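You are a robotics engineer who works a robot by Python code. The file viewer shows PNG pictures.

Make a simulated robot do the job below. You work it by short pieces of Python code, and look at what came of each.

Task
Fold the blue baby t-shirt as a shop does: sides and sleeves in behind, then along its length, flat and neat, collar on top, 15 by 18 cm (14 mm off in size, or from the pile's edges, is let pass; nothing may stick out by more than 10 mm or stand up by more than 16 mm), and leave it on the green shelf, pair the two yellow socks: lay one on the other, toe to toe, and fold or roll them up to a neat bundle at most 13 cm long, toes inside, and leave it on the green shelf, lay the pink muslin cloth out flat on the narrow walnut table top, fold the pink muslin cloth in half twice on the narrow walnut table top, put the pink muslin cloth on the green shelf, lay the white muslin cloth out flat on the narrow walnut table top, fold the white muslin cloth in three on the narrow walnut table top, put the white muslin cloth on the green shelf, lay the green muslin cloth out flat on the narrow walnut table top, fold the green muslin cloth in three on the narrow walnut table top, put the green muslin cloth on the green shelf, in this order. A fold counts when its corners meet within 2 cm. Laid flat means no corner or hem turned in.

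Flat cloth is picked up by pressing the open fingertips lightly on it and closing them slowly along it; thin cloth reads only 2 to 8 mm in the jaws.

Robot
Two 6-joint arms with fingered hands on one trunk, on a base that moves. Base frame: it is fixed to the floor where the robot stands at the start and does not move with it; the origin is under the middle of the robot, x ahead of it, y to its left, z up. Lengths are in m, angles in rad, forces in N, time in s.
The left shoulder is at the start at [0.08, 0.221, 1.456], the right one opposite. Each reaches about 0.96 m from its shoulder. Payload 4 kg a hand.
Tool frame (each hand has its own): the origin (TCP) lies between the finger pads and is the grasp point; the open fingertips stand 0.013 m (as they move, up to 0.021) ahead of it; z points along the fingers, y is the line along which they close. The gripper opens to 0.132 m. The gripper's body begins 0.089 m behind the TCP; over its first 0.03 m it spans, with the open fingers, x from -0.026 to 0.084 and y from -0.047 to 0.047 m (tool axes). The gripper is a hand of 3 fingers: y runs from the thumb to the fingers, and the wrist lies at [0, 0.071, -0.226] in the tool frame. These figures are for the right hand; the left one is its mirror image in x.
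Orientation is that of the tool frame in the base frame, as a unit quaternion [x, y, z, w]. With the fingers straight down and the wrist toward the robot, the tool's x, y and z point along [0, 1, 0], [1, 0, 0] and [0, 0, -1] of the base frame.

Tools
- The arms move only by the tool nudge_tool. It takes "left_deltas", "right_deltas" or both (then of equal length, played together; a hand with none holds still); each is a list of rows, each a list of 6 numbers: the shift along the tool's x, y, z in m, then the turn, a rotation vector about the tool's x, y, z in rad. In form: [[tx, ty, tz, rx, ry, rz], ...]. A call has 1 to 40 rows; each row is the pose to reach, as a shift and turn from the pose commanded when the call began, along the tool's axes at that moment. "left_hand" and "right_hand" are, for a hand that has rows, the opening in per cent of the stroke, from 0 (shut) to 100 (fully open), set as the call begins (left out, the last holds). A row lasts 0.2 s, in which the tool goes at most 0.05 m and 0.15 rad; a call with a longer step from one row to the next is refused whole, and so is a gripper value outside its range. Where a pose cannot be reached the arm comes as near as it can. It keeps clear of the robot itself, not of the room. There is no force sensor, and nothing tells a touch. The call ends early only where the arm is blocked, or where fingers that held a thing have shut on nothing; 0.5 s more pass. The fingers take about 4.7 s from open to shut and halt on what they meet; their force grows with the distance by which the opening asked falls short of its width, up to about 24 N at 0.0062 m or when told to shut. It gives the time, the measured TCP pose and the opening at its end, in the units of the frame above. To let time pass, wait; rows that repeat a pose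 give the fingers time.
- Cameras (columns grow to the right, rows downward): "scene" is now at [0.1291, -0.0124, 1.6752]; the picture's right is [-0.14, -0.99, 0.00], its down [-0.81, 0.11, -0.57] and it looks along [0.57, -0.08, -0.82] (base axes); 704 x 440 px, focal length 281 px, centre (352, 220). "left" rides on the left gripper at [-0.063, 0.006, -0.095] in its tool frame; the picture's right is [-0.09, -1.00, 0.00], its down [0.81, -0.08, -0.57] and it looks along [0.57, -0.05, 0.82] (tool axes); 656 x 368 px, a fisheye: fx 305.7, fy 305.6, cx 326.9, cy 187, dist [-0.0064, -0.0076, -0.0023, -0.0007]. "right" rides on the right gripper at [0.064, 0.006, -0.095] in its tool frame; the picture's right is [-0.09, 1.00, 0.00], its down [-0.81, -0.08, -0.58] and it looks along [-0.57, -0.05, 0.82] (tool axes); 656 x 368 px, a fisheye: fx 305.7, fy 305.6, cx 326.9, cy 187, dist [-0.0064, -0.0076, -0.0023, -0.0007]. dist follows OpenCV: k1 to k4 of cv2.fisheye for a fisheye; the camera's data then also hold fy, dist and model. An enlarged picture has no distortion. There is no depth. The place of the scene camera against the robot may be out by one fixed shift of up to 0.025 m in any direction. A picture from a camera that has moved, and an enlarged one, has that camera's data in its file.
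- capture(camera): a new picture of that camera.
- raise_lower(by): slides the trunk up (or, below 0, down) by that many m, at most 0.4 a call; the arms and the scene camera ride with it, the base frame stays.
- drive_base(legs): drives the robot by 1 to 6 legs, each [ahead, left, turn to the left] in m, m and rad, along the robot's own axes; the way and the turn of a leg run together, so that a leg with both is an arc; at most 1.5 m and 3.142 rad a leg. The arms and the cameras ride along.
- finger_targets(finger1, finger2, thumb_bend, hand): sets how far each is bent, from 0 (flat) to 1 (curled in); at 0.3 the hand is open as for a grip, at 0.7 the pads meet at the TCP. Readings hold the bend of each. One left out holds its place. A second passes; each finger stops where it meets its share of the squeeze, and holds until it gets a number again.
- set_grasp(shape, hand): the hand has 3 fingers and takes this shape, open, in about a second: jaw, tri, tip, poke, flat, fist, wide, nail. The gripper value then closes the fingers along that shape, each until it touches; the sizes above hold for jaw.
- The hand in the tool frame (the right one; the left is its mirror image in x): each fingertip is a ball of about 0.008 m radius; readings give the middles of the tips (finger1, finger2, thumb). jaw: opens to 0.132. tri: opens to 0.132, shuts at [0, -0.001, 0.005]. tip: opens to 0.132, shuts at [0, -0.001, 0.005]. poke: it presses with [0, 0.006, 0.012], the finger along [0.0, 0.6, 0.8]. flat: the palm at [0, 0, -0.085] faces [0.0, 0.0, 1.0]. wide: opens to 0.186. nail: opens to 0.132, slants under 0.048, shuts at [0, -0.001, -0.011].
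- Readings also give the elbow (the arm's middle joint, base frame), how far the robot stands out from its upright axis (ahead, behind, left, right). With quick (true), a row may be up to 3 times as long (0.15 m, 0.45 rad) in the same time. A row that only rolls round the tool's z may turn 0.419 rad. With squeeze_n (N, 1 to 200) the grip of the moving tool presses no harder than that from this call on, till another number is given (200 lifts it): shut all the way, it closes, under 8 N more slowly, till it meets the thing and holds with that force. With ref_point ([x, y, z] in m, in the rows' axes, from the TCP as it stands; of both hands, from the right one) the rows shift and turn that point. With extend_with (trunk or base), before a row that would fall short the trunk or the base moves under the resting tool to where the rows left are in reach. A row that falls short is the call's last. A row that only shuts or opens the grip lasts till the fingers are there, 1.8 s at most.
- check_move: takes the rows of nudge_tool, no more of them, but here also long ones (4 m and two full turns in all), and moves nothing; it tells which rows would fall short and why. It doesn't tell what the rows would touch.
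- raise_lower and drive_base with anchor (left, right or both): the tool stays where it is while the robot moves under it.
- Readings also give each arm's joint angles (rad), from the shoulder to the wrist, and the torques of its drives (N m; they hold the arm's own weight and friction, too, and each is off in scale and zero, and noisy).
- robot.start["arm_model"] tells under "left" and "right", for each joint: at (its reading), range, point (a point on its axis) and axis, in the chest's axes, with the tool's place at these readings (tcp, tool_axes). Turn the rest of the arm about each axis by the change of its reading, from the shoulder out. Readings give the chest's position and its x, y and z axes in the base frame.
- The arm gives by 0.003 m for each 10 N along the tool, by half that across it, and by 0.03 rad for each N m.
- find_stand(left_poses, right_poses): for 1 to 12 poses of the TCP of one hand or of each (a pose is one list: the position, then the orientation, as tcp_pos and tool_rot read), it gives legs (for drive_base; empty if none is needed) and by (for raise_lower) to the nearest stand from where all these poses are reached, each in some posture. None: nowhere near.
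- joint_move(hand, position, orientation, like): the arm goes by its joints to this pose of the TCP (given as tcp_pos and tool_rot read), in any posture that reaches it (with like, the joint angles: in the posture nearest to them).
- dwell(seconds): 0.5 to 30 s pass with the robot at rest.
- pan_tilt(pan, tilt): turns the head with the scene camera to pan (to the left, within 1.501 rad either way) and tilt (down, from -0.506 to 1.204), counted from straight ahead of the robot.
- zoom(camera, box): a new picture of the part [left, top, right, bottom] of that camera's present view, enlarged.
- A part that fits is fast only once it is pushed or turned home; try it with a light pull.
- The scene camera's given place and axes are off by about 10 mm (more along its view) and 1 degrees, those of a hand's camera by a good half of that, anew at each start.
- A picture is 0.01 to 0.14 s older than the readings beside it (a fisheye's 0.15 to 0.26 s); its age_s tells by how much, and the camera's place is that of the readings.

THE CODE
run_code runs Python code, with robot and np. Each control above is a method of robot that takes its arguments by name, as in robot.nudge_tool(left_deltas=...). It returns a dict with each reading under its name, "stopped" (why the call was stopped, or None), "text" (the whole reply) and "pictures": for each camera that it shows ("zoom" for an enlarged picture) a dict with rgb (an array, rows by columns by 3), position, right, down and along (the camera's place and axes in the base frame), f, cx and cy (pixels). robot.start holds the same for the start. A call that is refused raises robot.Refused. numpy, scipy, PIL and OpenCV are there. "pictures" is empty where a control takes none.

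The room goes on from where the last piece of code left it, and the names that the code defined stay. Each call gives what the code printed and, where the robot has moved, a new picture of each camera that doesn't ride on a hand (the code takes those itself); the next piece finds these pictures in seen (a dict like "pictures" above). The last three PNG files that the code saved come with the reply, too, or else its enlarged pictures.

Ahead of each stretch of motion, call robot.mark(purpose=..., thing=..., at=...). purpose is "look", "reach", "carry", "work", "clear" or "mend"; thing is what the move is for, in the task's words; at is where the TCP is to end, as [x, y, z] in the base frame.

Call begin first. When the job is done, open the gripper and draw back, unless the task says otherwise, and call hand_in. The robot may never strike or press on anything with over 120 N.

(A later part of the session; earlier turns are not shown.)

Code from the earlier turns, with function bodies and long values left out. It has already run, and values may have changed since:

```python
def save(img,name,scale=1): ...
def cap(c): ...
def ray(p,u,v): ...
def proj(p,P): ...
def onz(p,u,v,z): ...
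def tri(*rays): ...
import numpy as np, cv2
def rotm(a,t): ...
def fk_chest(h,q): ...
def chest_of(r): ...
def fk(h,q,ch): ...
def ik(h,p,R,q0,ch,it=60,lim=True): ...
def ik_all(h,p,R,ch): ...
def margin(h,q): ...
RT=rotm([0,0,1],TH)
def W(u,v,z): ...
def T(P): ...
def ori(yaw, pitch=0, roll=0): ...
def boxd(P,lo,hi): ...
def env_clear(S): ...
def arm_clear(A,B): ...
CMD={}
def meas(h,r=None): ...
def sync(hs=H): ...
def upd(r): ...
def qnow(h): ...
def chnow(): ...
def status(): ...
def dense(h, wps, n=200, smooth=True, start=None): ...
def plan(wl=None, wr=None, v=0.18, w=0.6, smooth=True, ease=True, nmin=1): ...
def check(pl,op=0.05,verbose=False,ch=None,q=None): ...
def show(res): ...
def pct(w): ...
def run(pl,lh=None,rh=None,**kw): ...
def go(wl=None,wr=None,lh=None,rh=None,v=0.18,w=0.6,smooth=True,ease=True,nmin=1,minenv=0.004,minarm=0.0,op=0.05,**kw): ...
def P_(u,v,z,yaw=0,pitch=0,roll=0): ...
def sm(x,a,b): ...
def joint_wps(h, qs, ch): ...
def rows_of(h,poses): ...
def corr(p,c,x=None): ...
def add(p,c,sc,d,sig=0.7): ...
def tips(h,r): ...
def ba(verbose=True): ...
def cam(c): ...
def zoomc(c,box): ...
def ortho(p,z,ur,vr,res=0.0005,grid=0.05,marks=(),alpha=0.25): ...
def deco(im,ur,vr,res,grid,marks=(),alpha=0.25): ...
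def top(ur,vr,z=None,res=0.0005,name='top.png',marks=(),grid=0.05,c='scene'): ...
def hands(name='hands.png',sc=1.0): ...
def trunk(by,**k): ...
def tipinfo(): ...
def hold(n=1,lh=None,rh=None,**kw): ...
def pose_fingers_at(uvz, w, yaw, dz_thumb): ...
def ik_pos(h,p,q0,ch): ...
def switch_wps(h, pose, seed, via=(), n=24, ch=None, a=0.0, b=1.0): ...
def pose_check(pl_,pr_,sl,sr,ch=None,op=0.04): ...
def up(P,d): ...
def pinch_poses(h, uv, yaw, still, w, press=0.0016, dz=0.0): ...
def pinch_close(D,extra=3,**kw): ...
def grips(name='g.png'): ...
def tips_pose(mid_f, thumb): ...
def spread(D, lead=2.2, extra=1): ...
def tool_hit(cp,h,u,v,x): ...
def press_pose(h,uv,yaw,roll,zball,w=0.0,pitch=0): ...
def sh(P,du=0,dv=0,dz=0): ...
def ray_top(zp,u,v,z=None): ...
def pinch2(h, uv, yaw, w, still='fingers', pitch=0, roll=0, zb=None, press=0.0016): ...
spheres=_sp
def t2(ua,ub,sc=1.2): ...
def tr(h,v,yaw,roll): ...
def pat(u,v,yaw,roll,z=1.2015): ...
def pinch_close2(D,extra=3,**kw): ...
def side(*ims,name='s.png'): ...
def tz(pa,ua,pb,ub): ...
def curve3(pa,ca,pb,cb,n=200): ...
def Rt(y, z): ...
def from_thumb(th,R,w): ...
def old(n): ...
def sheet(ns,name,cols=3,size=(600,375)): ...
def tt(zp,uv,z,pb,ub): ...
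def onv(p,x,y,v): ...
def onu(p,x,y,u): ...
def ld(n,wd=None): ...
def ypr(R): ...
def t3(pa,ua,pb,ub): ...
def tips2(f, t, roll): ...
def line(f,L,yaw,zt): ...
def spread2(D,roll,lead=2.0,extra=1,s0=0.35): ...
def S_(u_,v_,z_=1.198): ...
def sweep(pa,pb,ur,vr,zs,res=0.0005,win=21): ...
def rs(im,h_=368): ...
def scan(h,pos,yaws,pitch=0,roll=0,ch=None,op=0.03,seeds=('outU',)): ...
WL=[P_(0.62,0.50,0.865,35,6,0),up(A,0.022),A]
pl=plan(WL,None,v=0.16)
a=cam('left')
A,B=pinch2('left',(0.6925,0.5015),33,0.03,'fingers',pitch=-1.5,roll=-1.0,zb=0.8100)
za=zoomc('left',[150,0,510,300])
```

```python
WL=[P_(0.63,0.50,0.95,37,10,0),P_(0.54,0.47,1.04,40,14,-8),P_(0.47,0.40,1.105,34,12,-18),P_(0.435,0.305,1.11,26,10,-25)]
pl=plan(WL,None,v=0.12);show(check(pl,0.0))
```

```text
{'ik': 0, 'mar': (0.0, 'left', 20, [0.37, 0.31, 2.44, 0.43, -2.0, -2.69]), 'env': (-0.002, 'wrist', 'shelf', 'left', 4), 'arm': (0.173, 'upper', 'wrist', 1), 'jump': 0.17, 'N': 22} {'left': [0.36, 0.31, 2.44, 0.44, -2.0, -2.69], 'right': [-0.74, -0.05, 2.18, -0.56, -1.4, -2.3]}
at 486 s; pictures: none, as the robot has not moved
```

```python
for dz in (0,0.04,0.07):
  ch=(chnow()[0]+np.array([0,0,dz]),chnow()[1])
  for pos in ((0.44,0.30,1.125),(0.48,0.31,1.11)):
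    best=[]
    for y in (15,25,35):
        for pt in (0,10,20,30):
            for ro in (-50,-40,-30,-20,-10):
                q,e=ik('left',*P_(*pos,y,pt,ro),qnow('left'),ch)
                if e<1e-3:best.append((float(round(margin('left',q),2)),y,pt,ro,env_clear(spheres('left',q,ch,0))[0]))
    best.sort(reverse=True);print(dz,pos,len(best),best[:7])
```

```text
0 (0.44, 0.3, 1.125) 29 [(0.25, 25, 20, -50, 0.074), (0.25, 15, 20, -50, 0.073), (0.24, 25, 30, -50, 0.079), (0.21, 35, 30, -50, 0.08), (0.19, 15, 20, -40, 0.075), (0.17, 35, 20, -50, 0.076), (0.17, 25, 20, -40, 0.076)]
0 (0.48, 0.31, 1.11) 47 [(0.34, 35, 30, -50, 0.044), (0.32, 25, 20, -50, 0.038), (0.29, 25, 20, -40, 0.038), (0.25, 35, 20, -50, 0.042), (0.24, 15, 10, -50, 0.033), (0.23, 35, 30, -40, 0.046), (0.23, 25, 30, -50, 0.042)]
0.04 (0.44, 0.3, 1.125) 36 [(0.3, 25, 20, -50, 0.074), (0.26, 35, 30, -50, 0.08), (0.26, 35, 20, -50, 0.076), (0.23, 15, 10, -50, 0.068), (0.2, 25, 20, -40, 0.076), (0.19, 35, 20, -40, 0.078), (0.19, 15, 10, -40, 0.069)]
0.04 (0.48, 0.31, 1.11) 51 [(0.33, 35, 20, -50, 0.042), (0.32, 35, 20, -40, 0.041), (0.3, 35, 30, -50, 0.044), (0.28, 35, 30, -40, 0.046), (0.26, 25, 20, -50, 0.038), (0.25, 25, 10, -50, 0.035), (0.24, 25, 20, -40, 0.038)]
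0.07 (0.44, 0.3, 1.125) 48 [(0.32, 35, 20, -50, 0.076), (0.25, 35, 30, -50, 0.08), (0.23, 25, 10, -50, 0.07), (0.22, 35, 20, -40, 0.078), (0.22, 25, 20, -50, 0.074), (0.21, 25, 20, -40, 0.076), (0.21, 25, 10, -40, 0.07)]
0.07 (0.48, 0.31, 1.11) 50 [(0.35, 35, 20, -50, 0.042), (0.34, 35, 20, -40, 0.041), (0.3, 25, 10, -50, 0.035), (0.27, 25, 10, -40, 0.034), (0.26, 35, 20, -30, 0.042), (0.24, 35, 30, -40, 0.046), (0.24, 35, 10, -50, 0.036)]
at 486 s; pictures: none, as the robot has not moved
```

```python
WL=[P_(0.63,0.512,0.935,39,15,0),P_(0.53,0.495,1.03,45,22,-8),P_(0.465,0.42,1.112,38,20,-25),P_(0.44,0.305,1.125,25,18,-37)]
pl=plan(WL,None,v=0.12);res=check(pl,0.0);show(res)
if res['env'][0]>0.008 and res['mar'][0]>0.03:
    go(WL,None,v=0.12,op=0.0);status()
    a,b=hands(sc=1.2)
```

```text
{'ik': 0, 'mar': (0.09, 'left', 0, [0.28, 0.77, 0.86, -0.14, -0.96, -2.91]), 'env': (0.015, 'wrist', 'shelf', 'left', 4), 'arm': (0.174, 'upper', 'wrist', 1), 'jump': 0.19, 'N': 23} {'left': [0.51, 0.27, 2.41, 0.75, -1.84, -2.63], 'right': [-0.74, -0.05, 2.18, -0.56, -1.4, -2.3]}
left uvz [0.4396 0.3042 1.1259] err mm [-0.4 -0.8  0.9] rot err 0.009 w 0.0 q [ 0.52  0.26  2.42  0.76 -1.84 -2.62]
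right uvz [0.4384 0.07   0.9262] err mm [ 0.  -0.1  0.9] rot err 0.0 w 0.0302 q [-0.73 -0.05  2.18 -0.56 -1.4  -2.3 ]
clock 492.4 chest z 1.3571 stopped None
at 493 s; pictures: scene, hands.png
```

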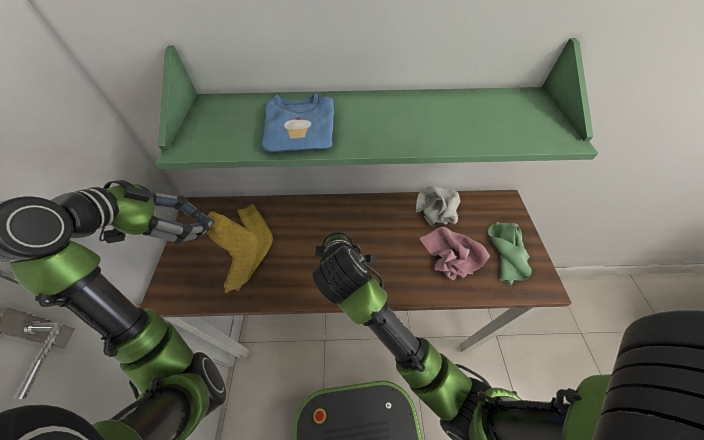

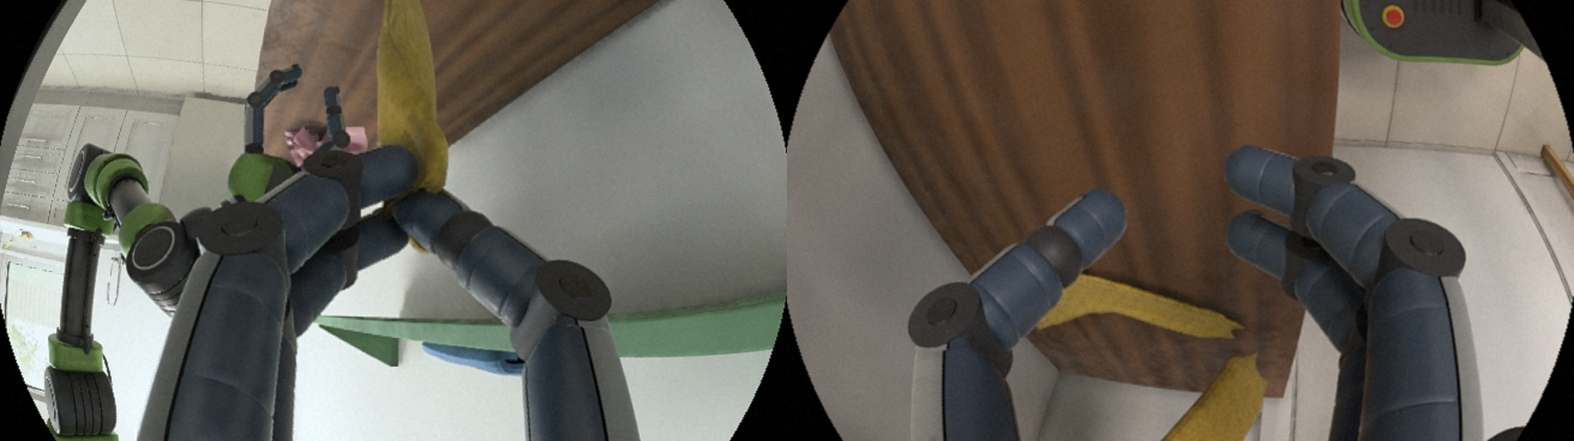

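```python
zs=zoomc('scene',[190,195,290,305]);zb_=zoomc('right',[280,200,460,368])
print(zs['rgb'].shape);side(zs['rgb'],zb_['rgb'])
```

```text
(440, 704, 3)
at 495 s; pictures: s.png
```

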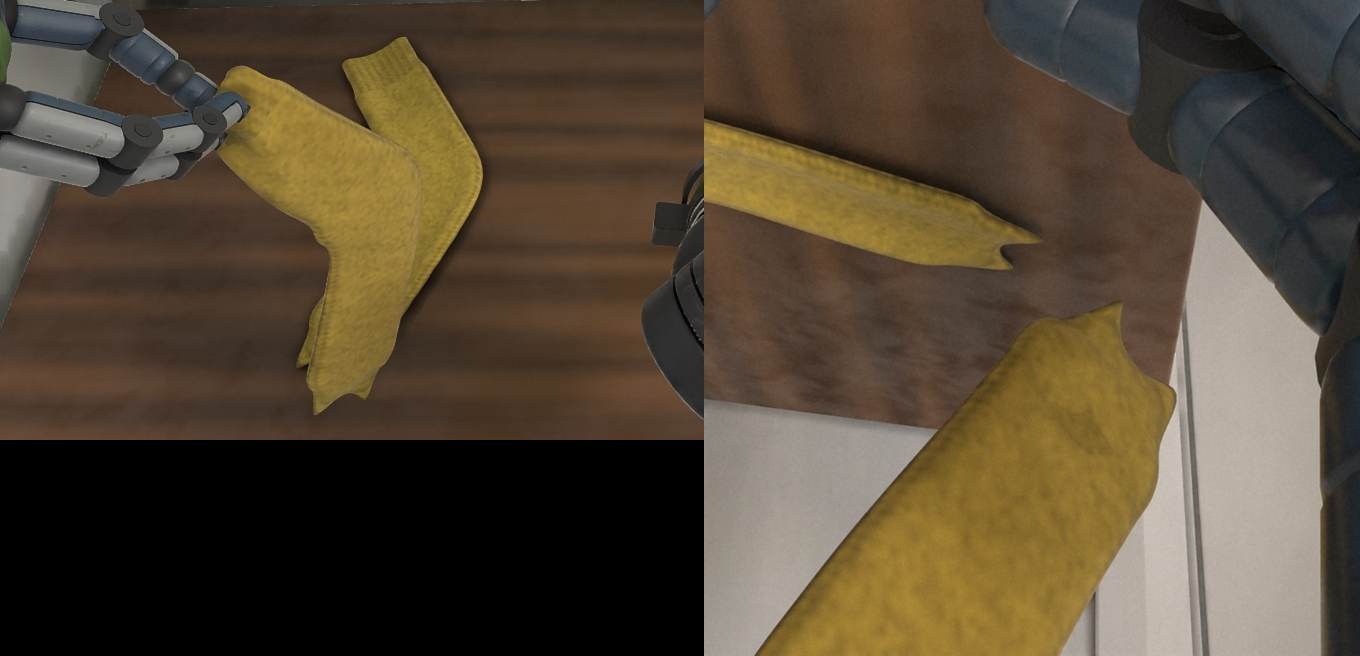

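```python
print('mid horn',t3(zs,(365,400),zb_,(415,303)));print('inner horn',t3(zs,(316,414),zb_,(471,397)));print('toe outer',t3(zs,(385,368),zb_,(328,320)))
print('sock2 horns',T(onz(zb_,338,240,0.805)),T(onz(zb_,308,268,0.805)))
zs2=zoomc('scene',[190,195,290,305]);zb2=zoomc('right',[280,200,460,368]);side(zs2['rgb'],zb2['rgb'])
```

```text
mid horn (array([0.3997, 0.3097, 0.8511]), 0.7)
inner horn (array([0.3819, 0.3301, 0.8734]), 1.7)
toe outer (array([0.4232, 0.2979, 0.8628]), 5.0)
sock2 horns [0.428  0.3541 0.805 ] [0.4417 0.3812 0.805 ]
at 495 s; pictures: s.png
```

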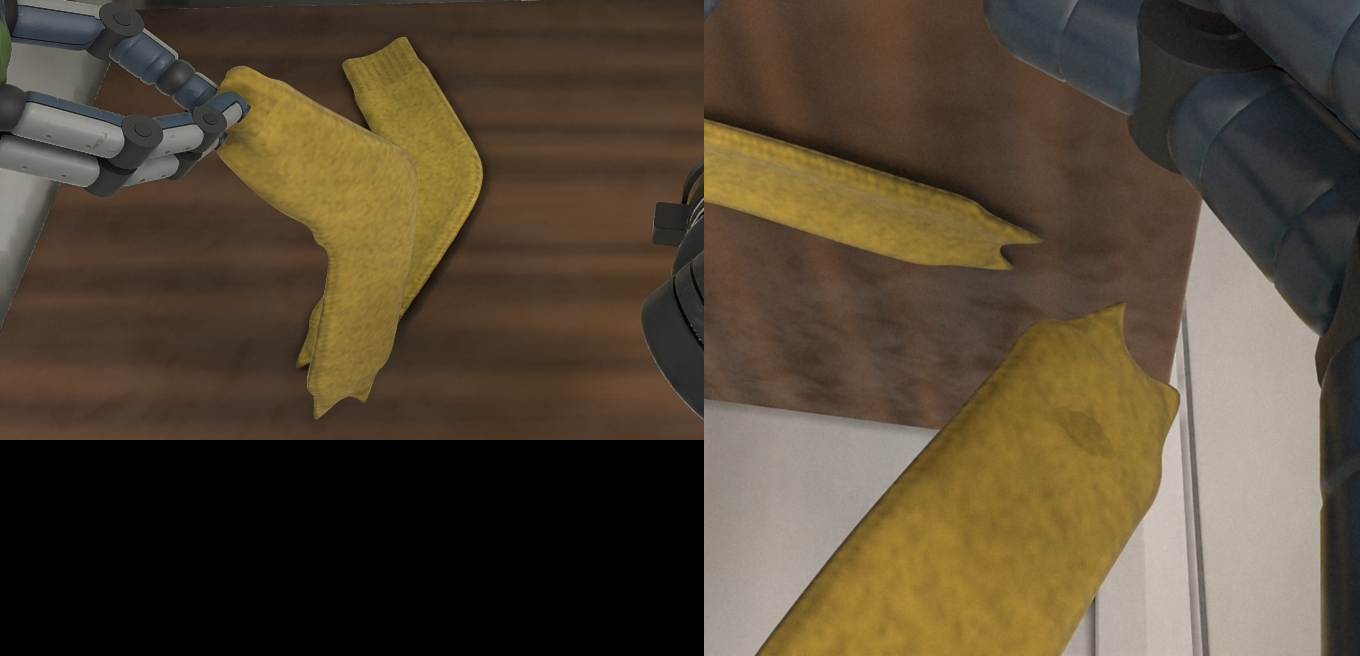

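```python
def nrm(R):
    x=RT.T@R[:,0];y=RT.T@R[:,1]
    ax=np.degrees(np.arctan2(x[1],x[0]));ay=np.degrees(np.arctan2(y[1],y[0]))
    return round((ax+180)%180-90,1),round((ay+90)%180-90,1)
print(nrm(CMD['left'][1]),nrm(ori(33,0,0)))
print('heel',[np.round(T(onz(zs,420,185,z_)),3) for z_ in (0.97,1.0,1.02)])
for pos in ((0.44,0.325,1.08),(0.50,0.325,1.04),(0.56,0.335,0.98),(0.62,0.345,0.915),(0.67,0.355,0.86)):
    best=[]
    for y in range(-20,41,5):
        for pt in (0,5,10,15,20,25,30,35):
            for ro in (-50,-40,-30,-20,-10,0,10):
                P=P_(*pos,y,pt,ro);q,e=ik('left',*P,qnow('left'),chnow(),it=25)
                if e<1e-3 and margin('left',q)>0.06:
                    c=env_clear(spheres('left',q,chnow(),0))[0]
                    if c>0.012:best.append((nrm(P[1]),y,pt,ro,float(round(margin('left',q),2)),c))
    best.sort(key=lambda t:t[0][0]+t[0][1]);print(pos,len(best));[print('   ',t) for t in best[:4]]
```

```text
(np.float64(17.9), np.float64(19.7)) (np.float64(33.0), np.float64(33.0))
heel [array([0.495, 0.256, 0.97 ]), array([0.477, 0.245, 1.   ]), array([0.465, 0.237, 1.02 ])]
(0.44, 0.325, 1.08) 137
    ((np.float64(-5.9), np.float64(0.0)), 0, 5, -50, 0.06, 0.051)
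    ((np.float64(-4.2), np.float64(3.2)), 5, 10, -50, 0.07, 0.053)
    ((np.float64(0.0), np.float64(0.0)), 0, 0, -50, 0.12, 0.055)
    ((np.float64(0.0), np.float64(0.0)), 0, 0, -40, 0.08, 0.062)
(0.5, 0.325, 1.04) 233
    ((np.float64(7.8), np.float64(3.2)), 5, 0, -50, 0.08, 0.032)
    ((np.float64(5.4), np.float64(9.6)), 15, 15, -50, 0.06, 0.044)
    ((np.float64(9.6), np.float64(6.4)), 10, 5, -50, 0.1, 0.037)
    ((np.float64(8.9), np.float64(7.6)), 10, 5, -40, 0.07, 0.027)
(0.56, 0.335, 0.98) 142
    ((np.float64(22.6), np.float64(9.8)), 15, 0, -50, 0.08, 0.04)
    ((np.float64(18.0), np.float64(18.4)), 15, 35, 10, 0.07, 0.061)
    ((np.float64(21.8), np.float64(15.3)), 20, 5, -40, 0.1, 0.016)
    ((np.float64(21.4), np.float64(15.8)), 25, 15, -50, 0.09, 0.053)
(0.62, 0.345, 0.915) 117
    ((np.float64(17.9), np.float64(17.4)), 15, 30, 10, 0.09, 0.073)
    ((np.float64(18.0), np.float64(18.4)), 15, 35, 10, 0.15, 0.086)
    ((np.float64(21.9), np.float64(20.7)), 20, 15, 10, 0.1, 0.027)
    ((np.float64(22.2), np.float64(21.3)), 20, 20, 10, 0.14, 0.046)
(0.67, 0.355, 0.86) 158
    ((np.float64(17.5), np.float64(15.9)), 15, 20, 10, 0.08, 0.051)
    ((np.float64(17.8), np.float64(16.6)), 15, 25, 10, 0.12, 0.049)
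    ((np.float64(17.9), np.float64(17.4)), 15, 30, 10, 0.18, 0.047)
    ((np.float64(18.0), np.float64(18.4)), 15, 35, 10, 0.27, 0.045)
at 495 s; pictures: none, as the robot has not moved
```

```python
WL=[P_(0.458,0.333,1.093,2,2,-45)]
pl=plan(WL,None,v=0.06,w=0.3);res=check(pl,0.0);show(res)
if res['env'][0]>0.008 and res['mar'][0]>0.03:
    go(WL,None,v=0.06,w=0.3,op=0.0);status()
```

```text
{'ik': 0, 'mar': (0.12, 'left', 7, [0.56, 0.36, 2.07, 1.03, -1.85, -2.88]), 'env': (0.047, 'palm', 'shelf', 'left', 7), 'arm': (0.2, 'upper', 'wrist', 0), 'jump': 0.06, 'N': 8} {'left': [0.56, 0.36, 2.07, 1.03, -1.85, -2.88], 'right': [-0.73, -0.05, 2.18, -0.56, -1.4, -2.3]}
left uvz [0.4576 0.3325 1.0933] err mm [-0.4 -0.5  0.3] rot err 0.011 w 0.0 q [ 0.57  0.35  2.09  1.04 -1.85 -2.87]
right uvz [0.4382 0.0701 0.9262] err mm [-0.2 -0.   0.9] rot err 0.0 w 0.0302 q [-0.73 -0.05  2.18 -0.56 -1.4  -2.3 ]
clock 497.5 chest z 1.3571 stopped None
at 498 s; pictures: scene
```

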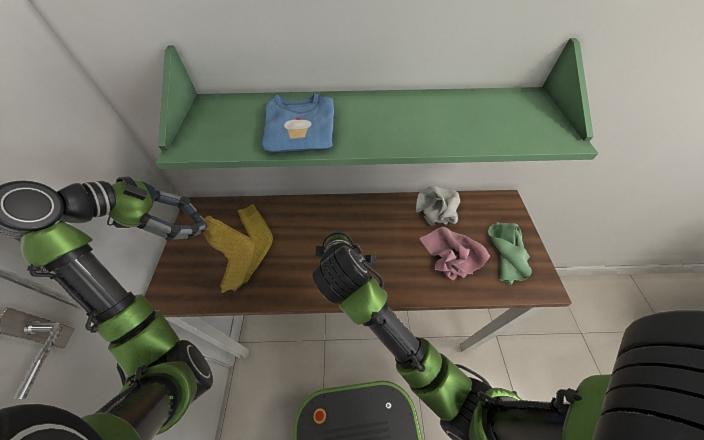

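```python
zs=zoomc('scene',[190,195,290,305]);zb_=zoomc('right',[280,200,460,368])
side(zs['rgb'],zb_['rgb'])
```

```text
at 498 s; pictures: s.png
```

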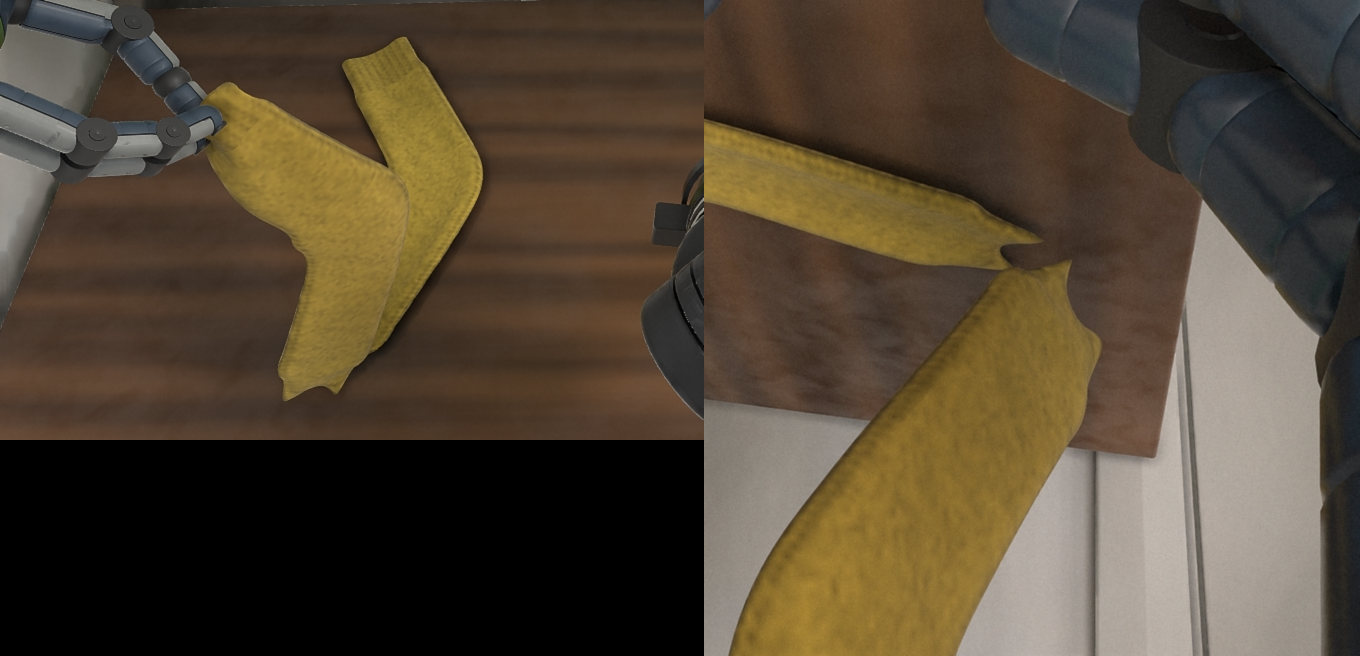

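```python
print('mid horn',t3(zs,(337,394),zb_,(367,260)));print('inner horn',t3(zs,(285,401),zb_,(397,343)))
print('heel',t3(zs,(408,200),zb_,(45,600)))
```

```text
mid horn (array([0.4164, 0.3427, 0.8193]), 0.7)
inner horn (array([0.4043, 0.3678, 0.8407]), 0.7)
heel (array([0.4917, 0.2659, 0.9596]), 1.4)
at 498 s; pictures: none, as the robot has not moved
```

```python
WL=[P_(0.467,0.342,1.081,2,2,-45),P_(0.503,0.332,1.048,9,5,-45),P_(0.562,0.328,0.988,24,14,-38)]
pl=plan(WL,None,v=0.06,w=0.3);res=check(pl,0.0);show(res)
if res['env'][0]>0.008 and res['mar'][0]>0.03:
    go(WL,None,v=0.06,w=0.3,op=0.0);status()
    zs=zoomc('scene',[190,195,290,305]);zb_=zoomc('right',[220,160,440,368]);side(zs['rgb'],zb_['rgb'])
```

```text
{'ik': 0, 'mar': (0.07, 'left', 2, [0.56, 0.36, 2.0, 1.01, -1.82, -2.93]), 'env': (0.019, 'flange', 'shelf', 'left', 13), 'arm': (0.187, 'upper', 'wrist', 14), 'jump': 0.04, 'N': 15} {'left': [0.39, 0.29, 1.85, 0.64, -1.44, -2.89], 'right': [-0.73, -0.05, 2.18, -0.56, -1.4, -2.3]}
left uvz [0.5621 0.3273 0.9888] err mm [ 0.1 -0.7  0.8] rot err 0.007 w 0.0 q [ 0.39  0.28  1.87  0.64 -1.44 -2.88]
right uvz [0.4384 0.0699 0.9262] err mm [ 0.  -0.2  0.9] rot err 0.0 w 0.0302 q [-0.73 -0.05  2.18 -0.56 -1.4  -2.3 ]
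clock 501.5 chest z 1.3571 stopped None
at 502 s; pictures: scene, s.png
```

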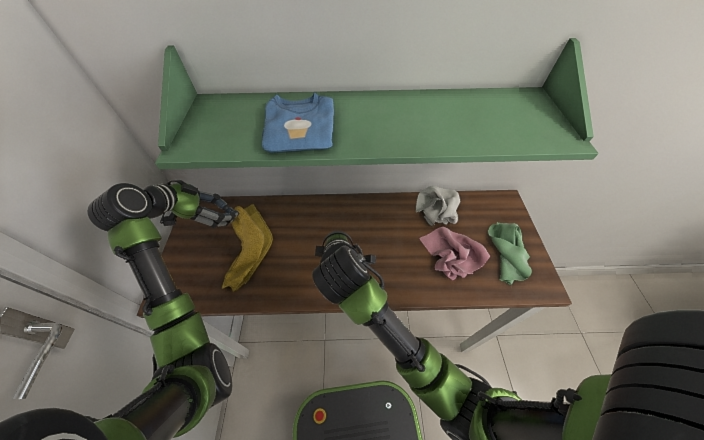

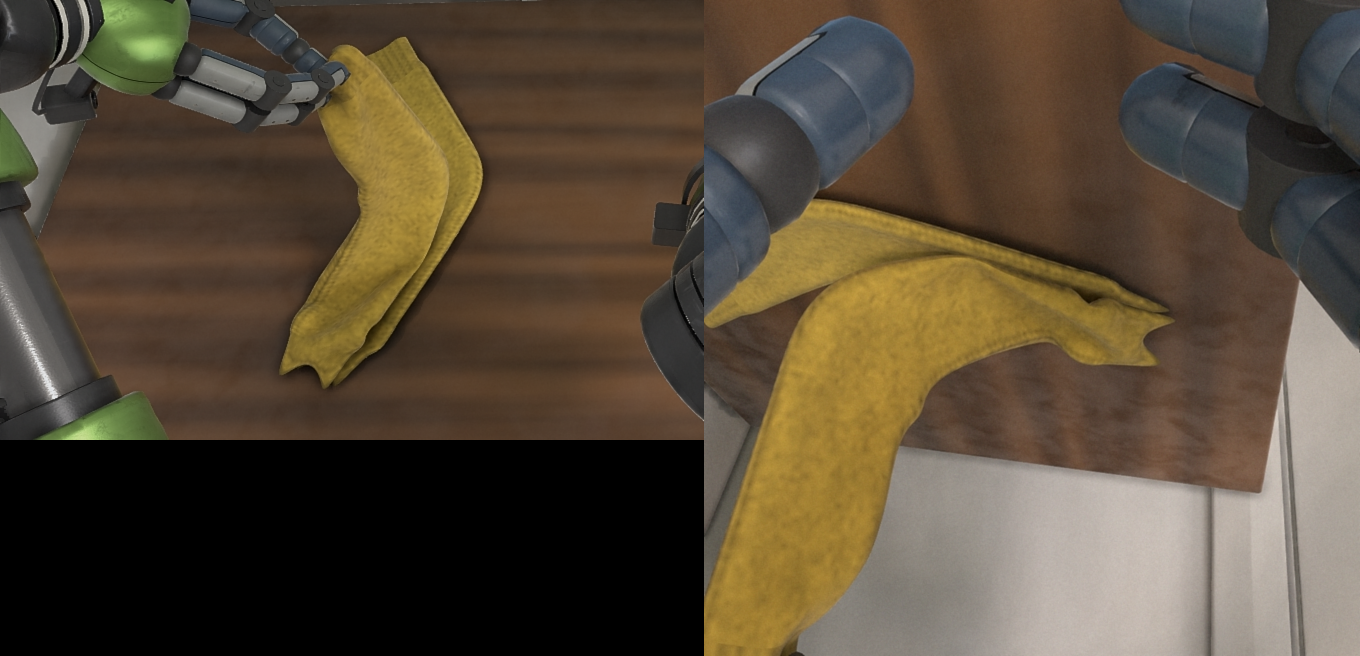

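```python
WL=[P_(0.622,0.334,0.928,30,22,-18),P_(0.672,0.348,0.868,33,16,-4),P_(0.700,0.360,0.826,36,3,0)]
pl=plan(WL,None,v=0.06,w=0.3);res=check(pl,0.0);show(res)
if res['env'][0]>0.008 and res['mar'][0]>0.03:
    go(WL,None,v=0.06,w=0.3,op=0.0);status()
    zp=top((0.36,0.79),(0.2,0.46),0.808,0.0006,grid=0.02);a,b=hands(sc=1.2)
```

```text
{'ik': 0, 'mar': (0.11, 'left', 0, [0.38, 0.29, 1.85, 0.63, -1.43, -2.89]), 'env': (0.018, 'flange', 'shelf', 'left', 0), 'arm': (0.122, 'elbow', 'wrist', 20), 'jump': 0.1, 'N': 21} {'left': [0.04, 0.59, 1.04, -0.36, -0.97, -2.55], 'right': [-0.73, -0.05, 2.18, -0.56, -1.4, -2.3]}
left uvz [0.7008 0.3591 0.8273] err mm [ 0.8 -0.9  1.3] rot err 0.007 w 0.0 q [ 0.04  0.58  1.07 -0.35 -0.98 -2.56]
right uvz [0.4383 0.0696 0.9262] err mm [-0.  -0.5  0.9] rot err 0.0 w 0.0302 q [-0.74 -0.05  2.18 -0.56 -1.4  -2.3 ]
clock 506.2 chest z 1.3571 stopped None
at 506 s; pictures: scene, top.png, hands.png
```

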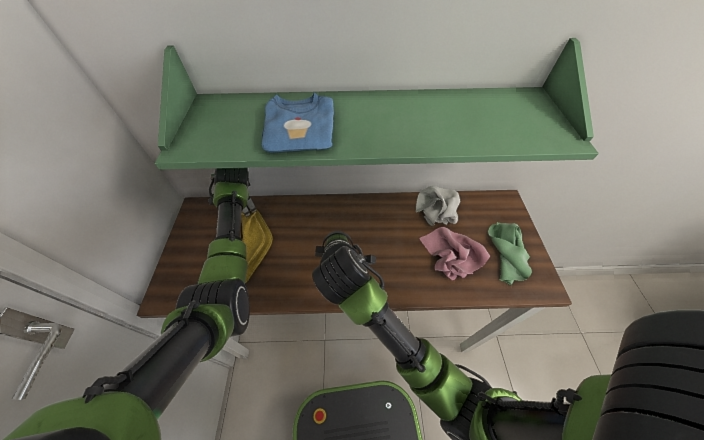

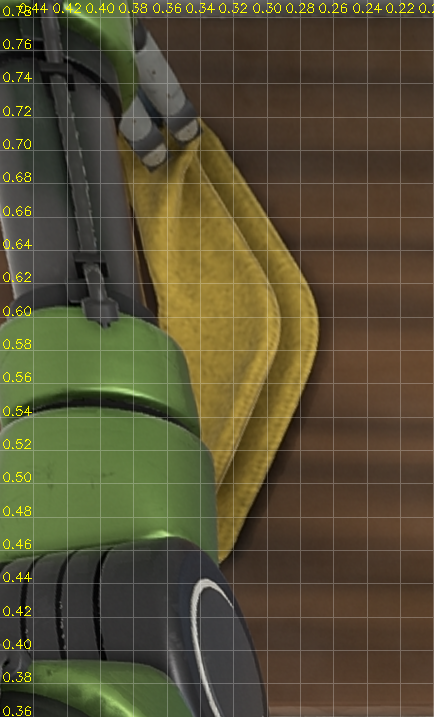

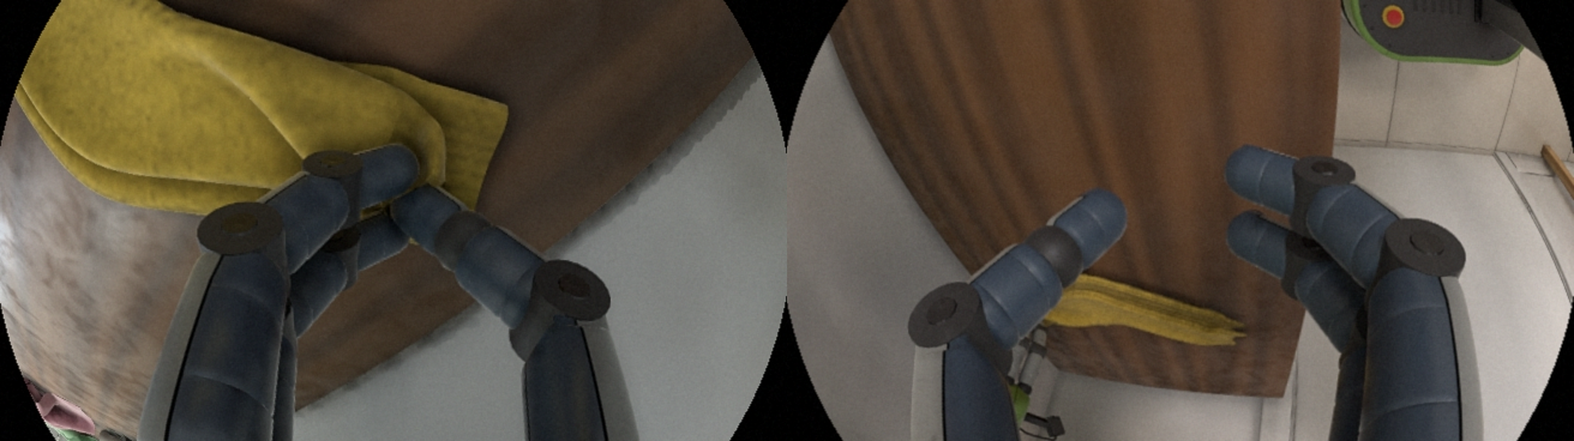

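```python
robot.mark(purpose='clear',thing='cuff of the yellow sock',at=W(0.70,0.42,0.86).tolist())
R_=CMD['left'][1];d=-R_[:,1];p_=CMD['left'][0]
pl={'left':[(p_+d*min(0.015,0.0028*(i+2))+np.array([0,0,-0.002]),R_) for i in range(6)]}
e_=pl['left'][-1][0]
for s in (0.2,0.55,0.85,1.0):pl['left'].append((e_+s*(W(0.705,0.385,0.86)-e_),R_))
show(check(pl,0.03));run(pl,0.03,None);status()
zp=top((0.36,0.79),(0.2,0.46),0.808,0.0006,grid=0.02);a,b=hands(sc=1.2)
```

```text
{'ik': 0, 'mar': (0.37, 'left', 9, [0.09, 0.62, 1.08, -0.31, -1.03, -2.63]), 'env': (0.024, 'fing', 'table', 'left', 0), 'arm': (0.123, 'elbow', 'wrist', 0), 'jump': 0.07, 'N': 10} {'left': [0.09, 0.62, 1.08, -0.31, -1.03, -2.63], 'right': [-0.74, -0.05, 2.18, -0.56, -1.4, -2.3]}
left uvz [0.7059 0.3843 0.8615] err mm [ 0.9 -0.7  1.5] rot err 0.007 w 0.031 q [ 0.09  0.61  1.11 -0.31 -1.04 -2.63]
right uvz [0.4383 0.0697 0.9262] err mm [-0.1 -0.4  0.9] rot err 0.0 w 0.0302 q [-0.74 -0.05  2.18 -0.56 -1.4  -2.3 ]
clock 508.8 chest z 1.3571 stopped None
at 509 s; pictures: scene, top.png, hands.png
```

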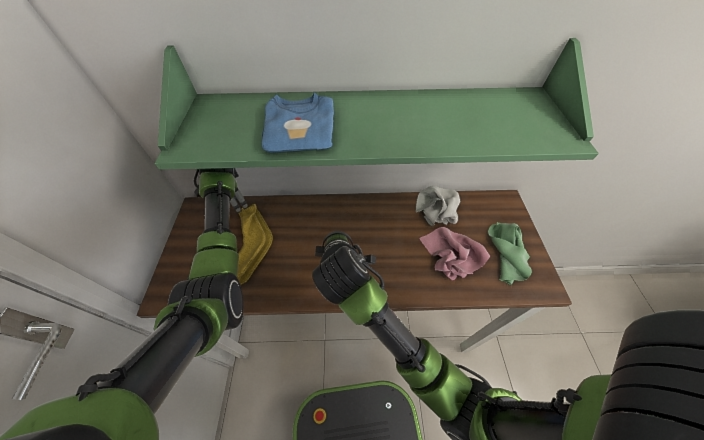

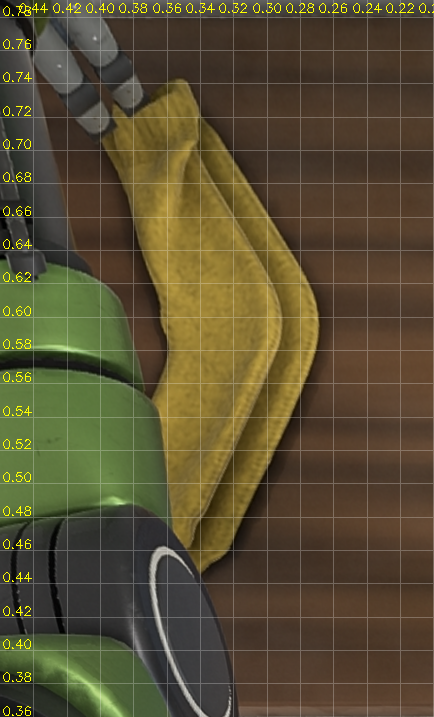

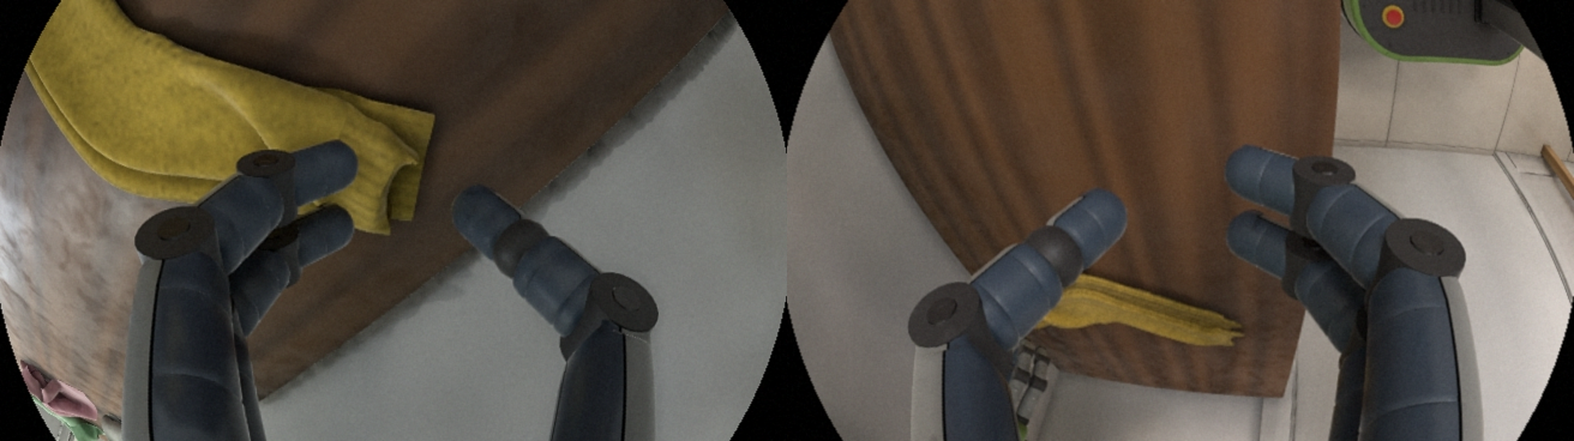

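```python
robot.mark(purpose='work',thing='upper yellow sock, squared on the lower one',at=W(0.602,0.37,0.8175).tolist())
WL=[P_(0.625,0.405,0.845,38,2,0),P_(0.603,0.403,0.8175,38,0,1.5)]
go(WL,None,v=0.1,op=0.03)
go([P_(0.603,0.3695,0.8172,38,0,1.5)],None,v=0.03,op=0.03);status();tipinfo()
zp=top((0.36,0.79),(0.2,0.46),0.808,0.0006,grid=0.02);a,b=hands(sc=1.2)
```

```text
left uvz [0.6038 0.3689 0.8185] err mm [ 0.8 -0.6  1.3] rot err 0.011 w 0.0309 q [ 0.08  0.32  1.45 -0.35 -1.14 -2.62]
right uvz [0.4383 0.0697 0.9262] err mm [-0.1 -0.4  0.9] rot err 0.0 w 0.0302 q [-0.74 -0.05  2.18 -0.56 -1.4  -2.3 ]
clock 512.8 chest z 1.3571 stopped None
left tips uvz [[0.5779, 0.3637, 0.8142], [0.5936, 0.3452, 0.8128], [0.6222, 0.3838, 0.815]] bend [0.61, 0.61, 0.61] tq [0.15, 14.99, -0.28, 9.23, -0.31, 0.41, -0.03]
right tips uvz [[0.4172, 0.0601, 0.9144], [0.4173, 0.0836, 0.9198], [0.4626, 0.0689, 0.9273]] bend [0.61, 0.61, 0.61] tq [-1.56, 9.45, -0.01, 8.19, -0.44, 0.47, -0.13]
at 513 s; pictures: scene, top.png, hands.png
```

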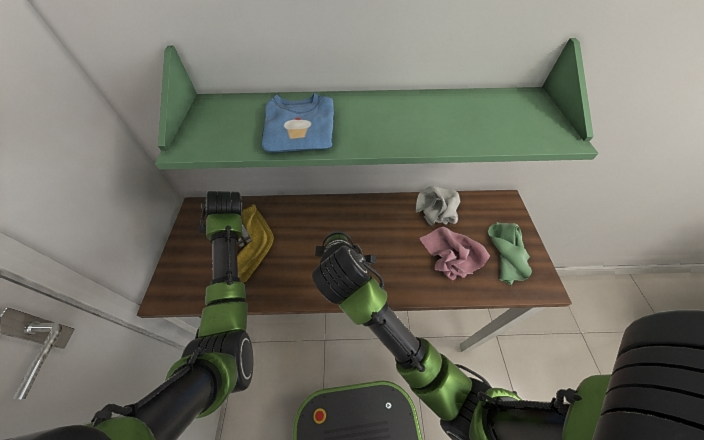

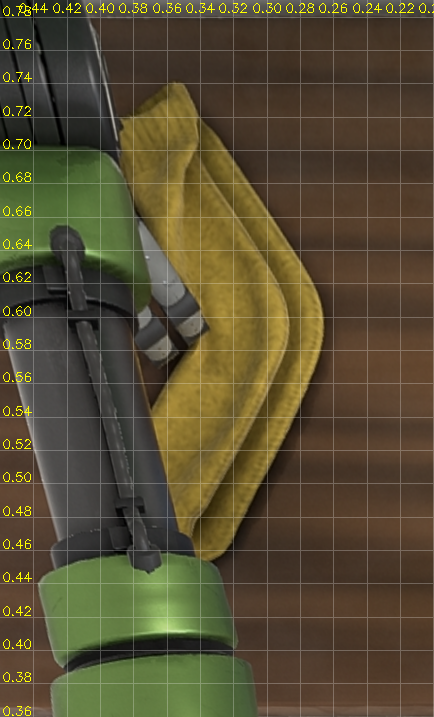

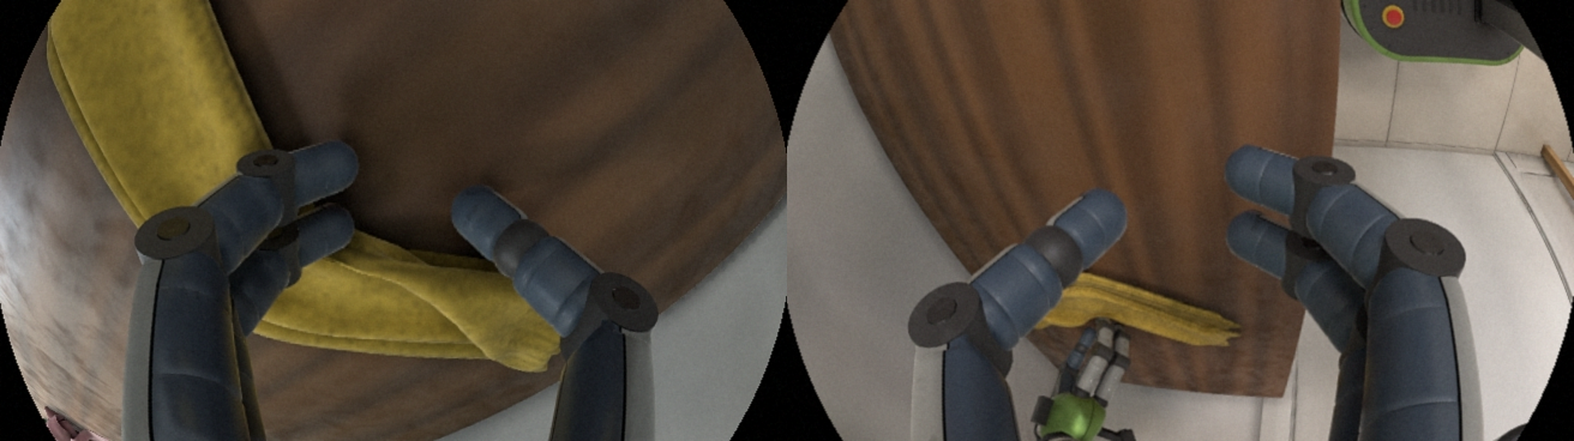

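```python
for dz in (0,-0.06):
    ch=(chnow()[0]+np.array([0,0,dz]),chnow()[1]);print('dz',dz)
    scan('right',(0.455,0.36,0.815),(-18,-10,0),0,2,ch)
    scan('right',(0.50,0.345,0.88),(-10,),15,10,ch)
    scan('right',(0.56,0.325,0.905),(0,),22,12,ch)
    for pt,ro in ((10,10),(15,15),(20,20),(10,25)):scan('right',(0.65,0.358,0.835),(15,),pt,ro,ch)
    for pl_ in (P_(0.52,0.52,0.93,48,8,-3),P_(0.46,0.52,0.95,52,8,-3),P_(0.60,0.53,0.88,42,5,0)):
        for pr_ in (P_(0.455,0.36,0.815,-12,0,2),P_(0.65,0.358,0.835,15,20,20)):pose_check(pl_,pr_,qnow('left'),qnow('right'),ch)
```

```text
dz 0
  right (0.455, 0.36, 0.815) yaw -18 p 0 r 2 outU no 0.002
  right (0.455, 0.36, 0.815) yaw -10 p 0 r 2 outU [-1.    0.88  0.48 -0.71 -1.2  -1.63] mar 0.44 (0.017, 'fing', 'table')
  right (0.455, 0.36, 0.815) yaw 0 p 0 r 2 outU [-1.    0.8   0.64 -0.66 -1.15 -1.83] mar 0.61 (0.017, 'fing', 'table')
  right (0.5, 0.345, 0.88) yaw -10 p 15 r 10 outU [-0.99  0.63  1.06 -0.85 -1.25 -1.72] mar 0.76 (0.07, 'fing', 'table')
  right (0.56, 0.325, 0.905) yaw 0 p 22 r 12 outU [-0.9   0.57  1.17 -0.87 -1.03 -1.91] mar 0.97 (0.089, 'flange', 'shelf')
  right (0.65, 0.358, 0.835) yaw 15 p 10 r 10 outU no 0.037
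  right (0.65, 0.358, 0.835) yaw 15 p 15 r 15 outU no 0.018
  right (0.65, 0.358, 0.835) yaw 15 p 20 r 20 outU [-0.74  0.93  0.27 -1.35 -0.35 -1.4 ] mar 0.23 (0.017, 'fing', 'table')
  right (0.65, 0.358, 0.835) yaw 15 p 10 r 25 outU no 0.006
[ 0.46  0.3   1.8  -0.08 -1.34 -2.84] 0.0 [-1.01  0.91  0.43 -0.71 -1.21 -1.59] 0.0 (0.023, 'cam', 'lwall') (0.017, 'fing', 'table') (-0.01, 'fore', 'wrist')
[ 0.46  0.3   1.8  -0.08 -1.34 -2.84] 0.0 [-0.74  0.93  0.27 -1.35 -0.35 -1.4 ] 0.0 (0.023, 'cam', 'lwall') (0.016, 'fing', 'table') (0.144, 'fing', 'flange')
[ 0.53  0.21  1.99 -0.07 -1.45 -2.85] 0.0 [-1.01  0.91  0.43 -0.71 -1.21 -1.59] 0.0 (0.027, 'cam', 'lwall') (0.017, 'fing', 'table') (0.02, 'fore', 'wrist')
[ 0.53  0.21  1.99 -0.07 -1.45 -2.85] 0.0 [-0.74  0.93  0.27 -1.35 -0.35 -1.4 ] 0.0 (0.027, 'cam', 'lwall') (0.016, 'fing', 'table') (0.168, 'fing', 'wrist')
[ 0.38  0.46  1.41 -0.14 -1.11 -2.87] 0.0 [-1.01  0.91  0.43 -0.71 -1.21 -1.59] 0.0 (0.013, 'cam', 'lwall') (0.017, 'fing', 'table') (-0.065, 'fore', 'wrist')
[ 0.38  0.46  1.41 -0.14 -1.11 -2.87] 0.0 [-0.74  0.93  0.27 -1.35 -0.35 -1.4 ] 0.0 (0.013, 'cam', 'lwall') (0.016, 'fing', 'table') (0.108, 'fore', 'wrist')
dz -0.06
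  right (0.455, 0.36, 0.815) yaw -18 p 0 r 2 outU [-1.01  0.86  0.71 -0.68 -1.45 -1.65] mar 0.55 (0.017, 'fing', 'table')
  right (0.455, 0.36, 0.815) yaw -10 p 0 r 2 outU [-1.    0.81  0.8  -0.66 -1.4  -1.79] mar 0.61 (0.017, 'fing', 'table')
  right (0.455, 0.36, 0.815) yaw 0 p 0 r 2 outU [-1.    0.76  0.89 -0.62 -1.32 -1.97] mar 0.69 (0.017, 'fing', 'table')
  right (0.5, 0.345, 0.88) yaw -10 p 15 r 10 outU [-0.99  0.64  1.21 -0.82 -1.36 -1.84] mar 0.65 (0.07, 'fing', 'table')
  right (0.56, 0.325, 0.905) yaw 0 p 22 r 12 outU [-0.9   0.6   1.3  -0.81 -1.13 -2.05] mar 0.87 (0.089, 'flange', 'shelf')
  right (0.65, 0.358, 0.835) yaw 15 p 10 r 10 outU no 0.007
  right (0.65, 0.358, 0.835) yaw 15 p 15 r 15 outU [-0.75  0.88  0.61 -0.67 -0.61 -2.13] mar 0.58 (0.022, 'fing', 'table')
  right (0.65, 0.358, 0.835) yaw 15 p 20 r 20 outU [-0.74  0.77  0.77 -0.72 -0.53 -2.08] mar 0.73 (0.017, 'fing', 'table')
  right (0.65, 0.358, 0.835) yaw 15 p 10 r 25 outU [-0.69  0.81  0.73 -0.37 -0.54 -2.29] mar 0.69 (0.021, 'fing', 'table')
[ 0.46  0.37  1.88 -0.08 -1.5  -2.86] 0.0 [-1.    0.82  0.78 -0.67 -1.41 -1.76] 0.0 (0.023, 'cam', 'lwall') (0.017, 'fing', 'table') (-0.022, 'fore', 'wrist')
[ 0.46  0.37  1.88 -0.08 -1.5  -2.86] 0.0 [-0.74  0.77  0.77 -0.72 -0.53 -2.08] 0.0 (0.023, 'cam', 'lwall') (0.016, 'fing', 'table') (0.141, 'fore', 'wrist')
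[ 0.53  0.3   2.07 -0.07 -1.62 -2.86] 0.0 [-1.    0.82  0.78 -0.67 -1.41 -1.76] 0.0 (0.027, 'cam', 'lwall') (0.017, 'fing', 'table') (0.008, 'fore', 'wrist')
[ 0.53  0.3   2.07 -0.07 -1.62 -2.86] 0.0 [-0.74  0.77  0.77 -0.72 -0.53 -2.08] 0.0 (0.027, 'cam', 'lwall') (0.016, 'fing', 'table') (0.164, 'fing', 'wrist')
[ 0.38  0.5   1.52 -0.13 -1.26 -2.89] 0.0 [-1.    0.82  0.78 -0.67 -1.41 -1.76] 0.0 (0.013, 'cam', 'lwall') (0.017, 'fing', 'table') (-0.059, 'fore', 'wrist')
[ 0.38  0.5   1.52 -0.13 -1.26 -2.89] 0.0 [-0.74  0.77  0.77 -0.72 -0.53 -2.08] 0.0 (0.013, 'cam', 'lwall') (0.016, 'fing', 'table') (0.096, 'fore', 'wrist')
at 513 s; pictures: none, as the robot has not moved
```

```python
robot.mark(purpose='reach',thing='toes of the yellow socks',at=W(0.455,0.36,0.815).tolist())
pr0=CMD['right']
WL=[P_(0.60,0.40,0.845,40,2,0),P_(0.50,0.48,0.95,50,6,-2),P_(0.42,0.505,1.02,56,6,-4),P_(0.42,0.505,1.025,56,6,-4)]
WR=[P_(0.438,0.075,0.926,-4,12,10),P_(0.44,0.15,0.92,-7,9,8),P_(0.447,0.27,0.91,-11,4,6),P_(0.455,0.358,0.905,-14,1,4)]
pl=plan(WL,WR,v=0.17);res=check(pl,0.045);show(res)
if res['env'][0]>0.008 and res['mar'][0]>0.03 and res['arm'][0]>0.01:
    go(WL,WR,None,0.045,v=0.17,op=0.045);trunk(-0.06);status()
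    b=cam('right');save(b['rgb'],'b.png',1.5)
    save(ortho(b,0.807,(0.38,0.76),(0.22,0.44),0.0005,0.02),'o.png')
```

```text
{'ik': 0, 'mar': (0.16, 'left', 9, [0.52, 0.25, 2.14, -0.12, -1.68, -2.84]), 'env': (0.02, 'wrist', 'shelf', 'left', 3), 'arm': (0.014, 'fore', 'wrist', 14), 'jump': 0.18, 'N': 15} {'left': [0.55, 0.27, 2.19, -0.11, -1.76, -2.84], 'right': [-1.0, 0.78, 0.94, -0.67, -1.49, -1.78]}
left uvz [0.4197 0.5041 0.9653] err mm [0. 0. 0.] rot err 0.0 w 0.0309 q [ 0.55  0.27  2.21 -0.11 -1.77 -2.83]
right uvz [0.4554 0.3585 0.8477] err mm [0. 0. 0.] rot err 0.0 w 0.045 q [-1.01  0.77  0.98 -0.67 -1.51 -1.79]
clock 517.6 chest z 1.2967 stopped None
at 518 s; pictures: scene, b.png, o.png
```

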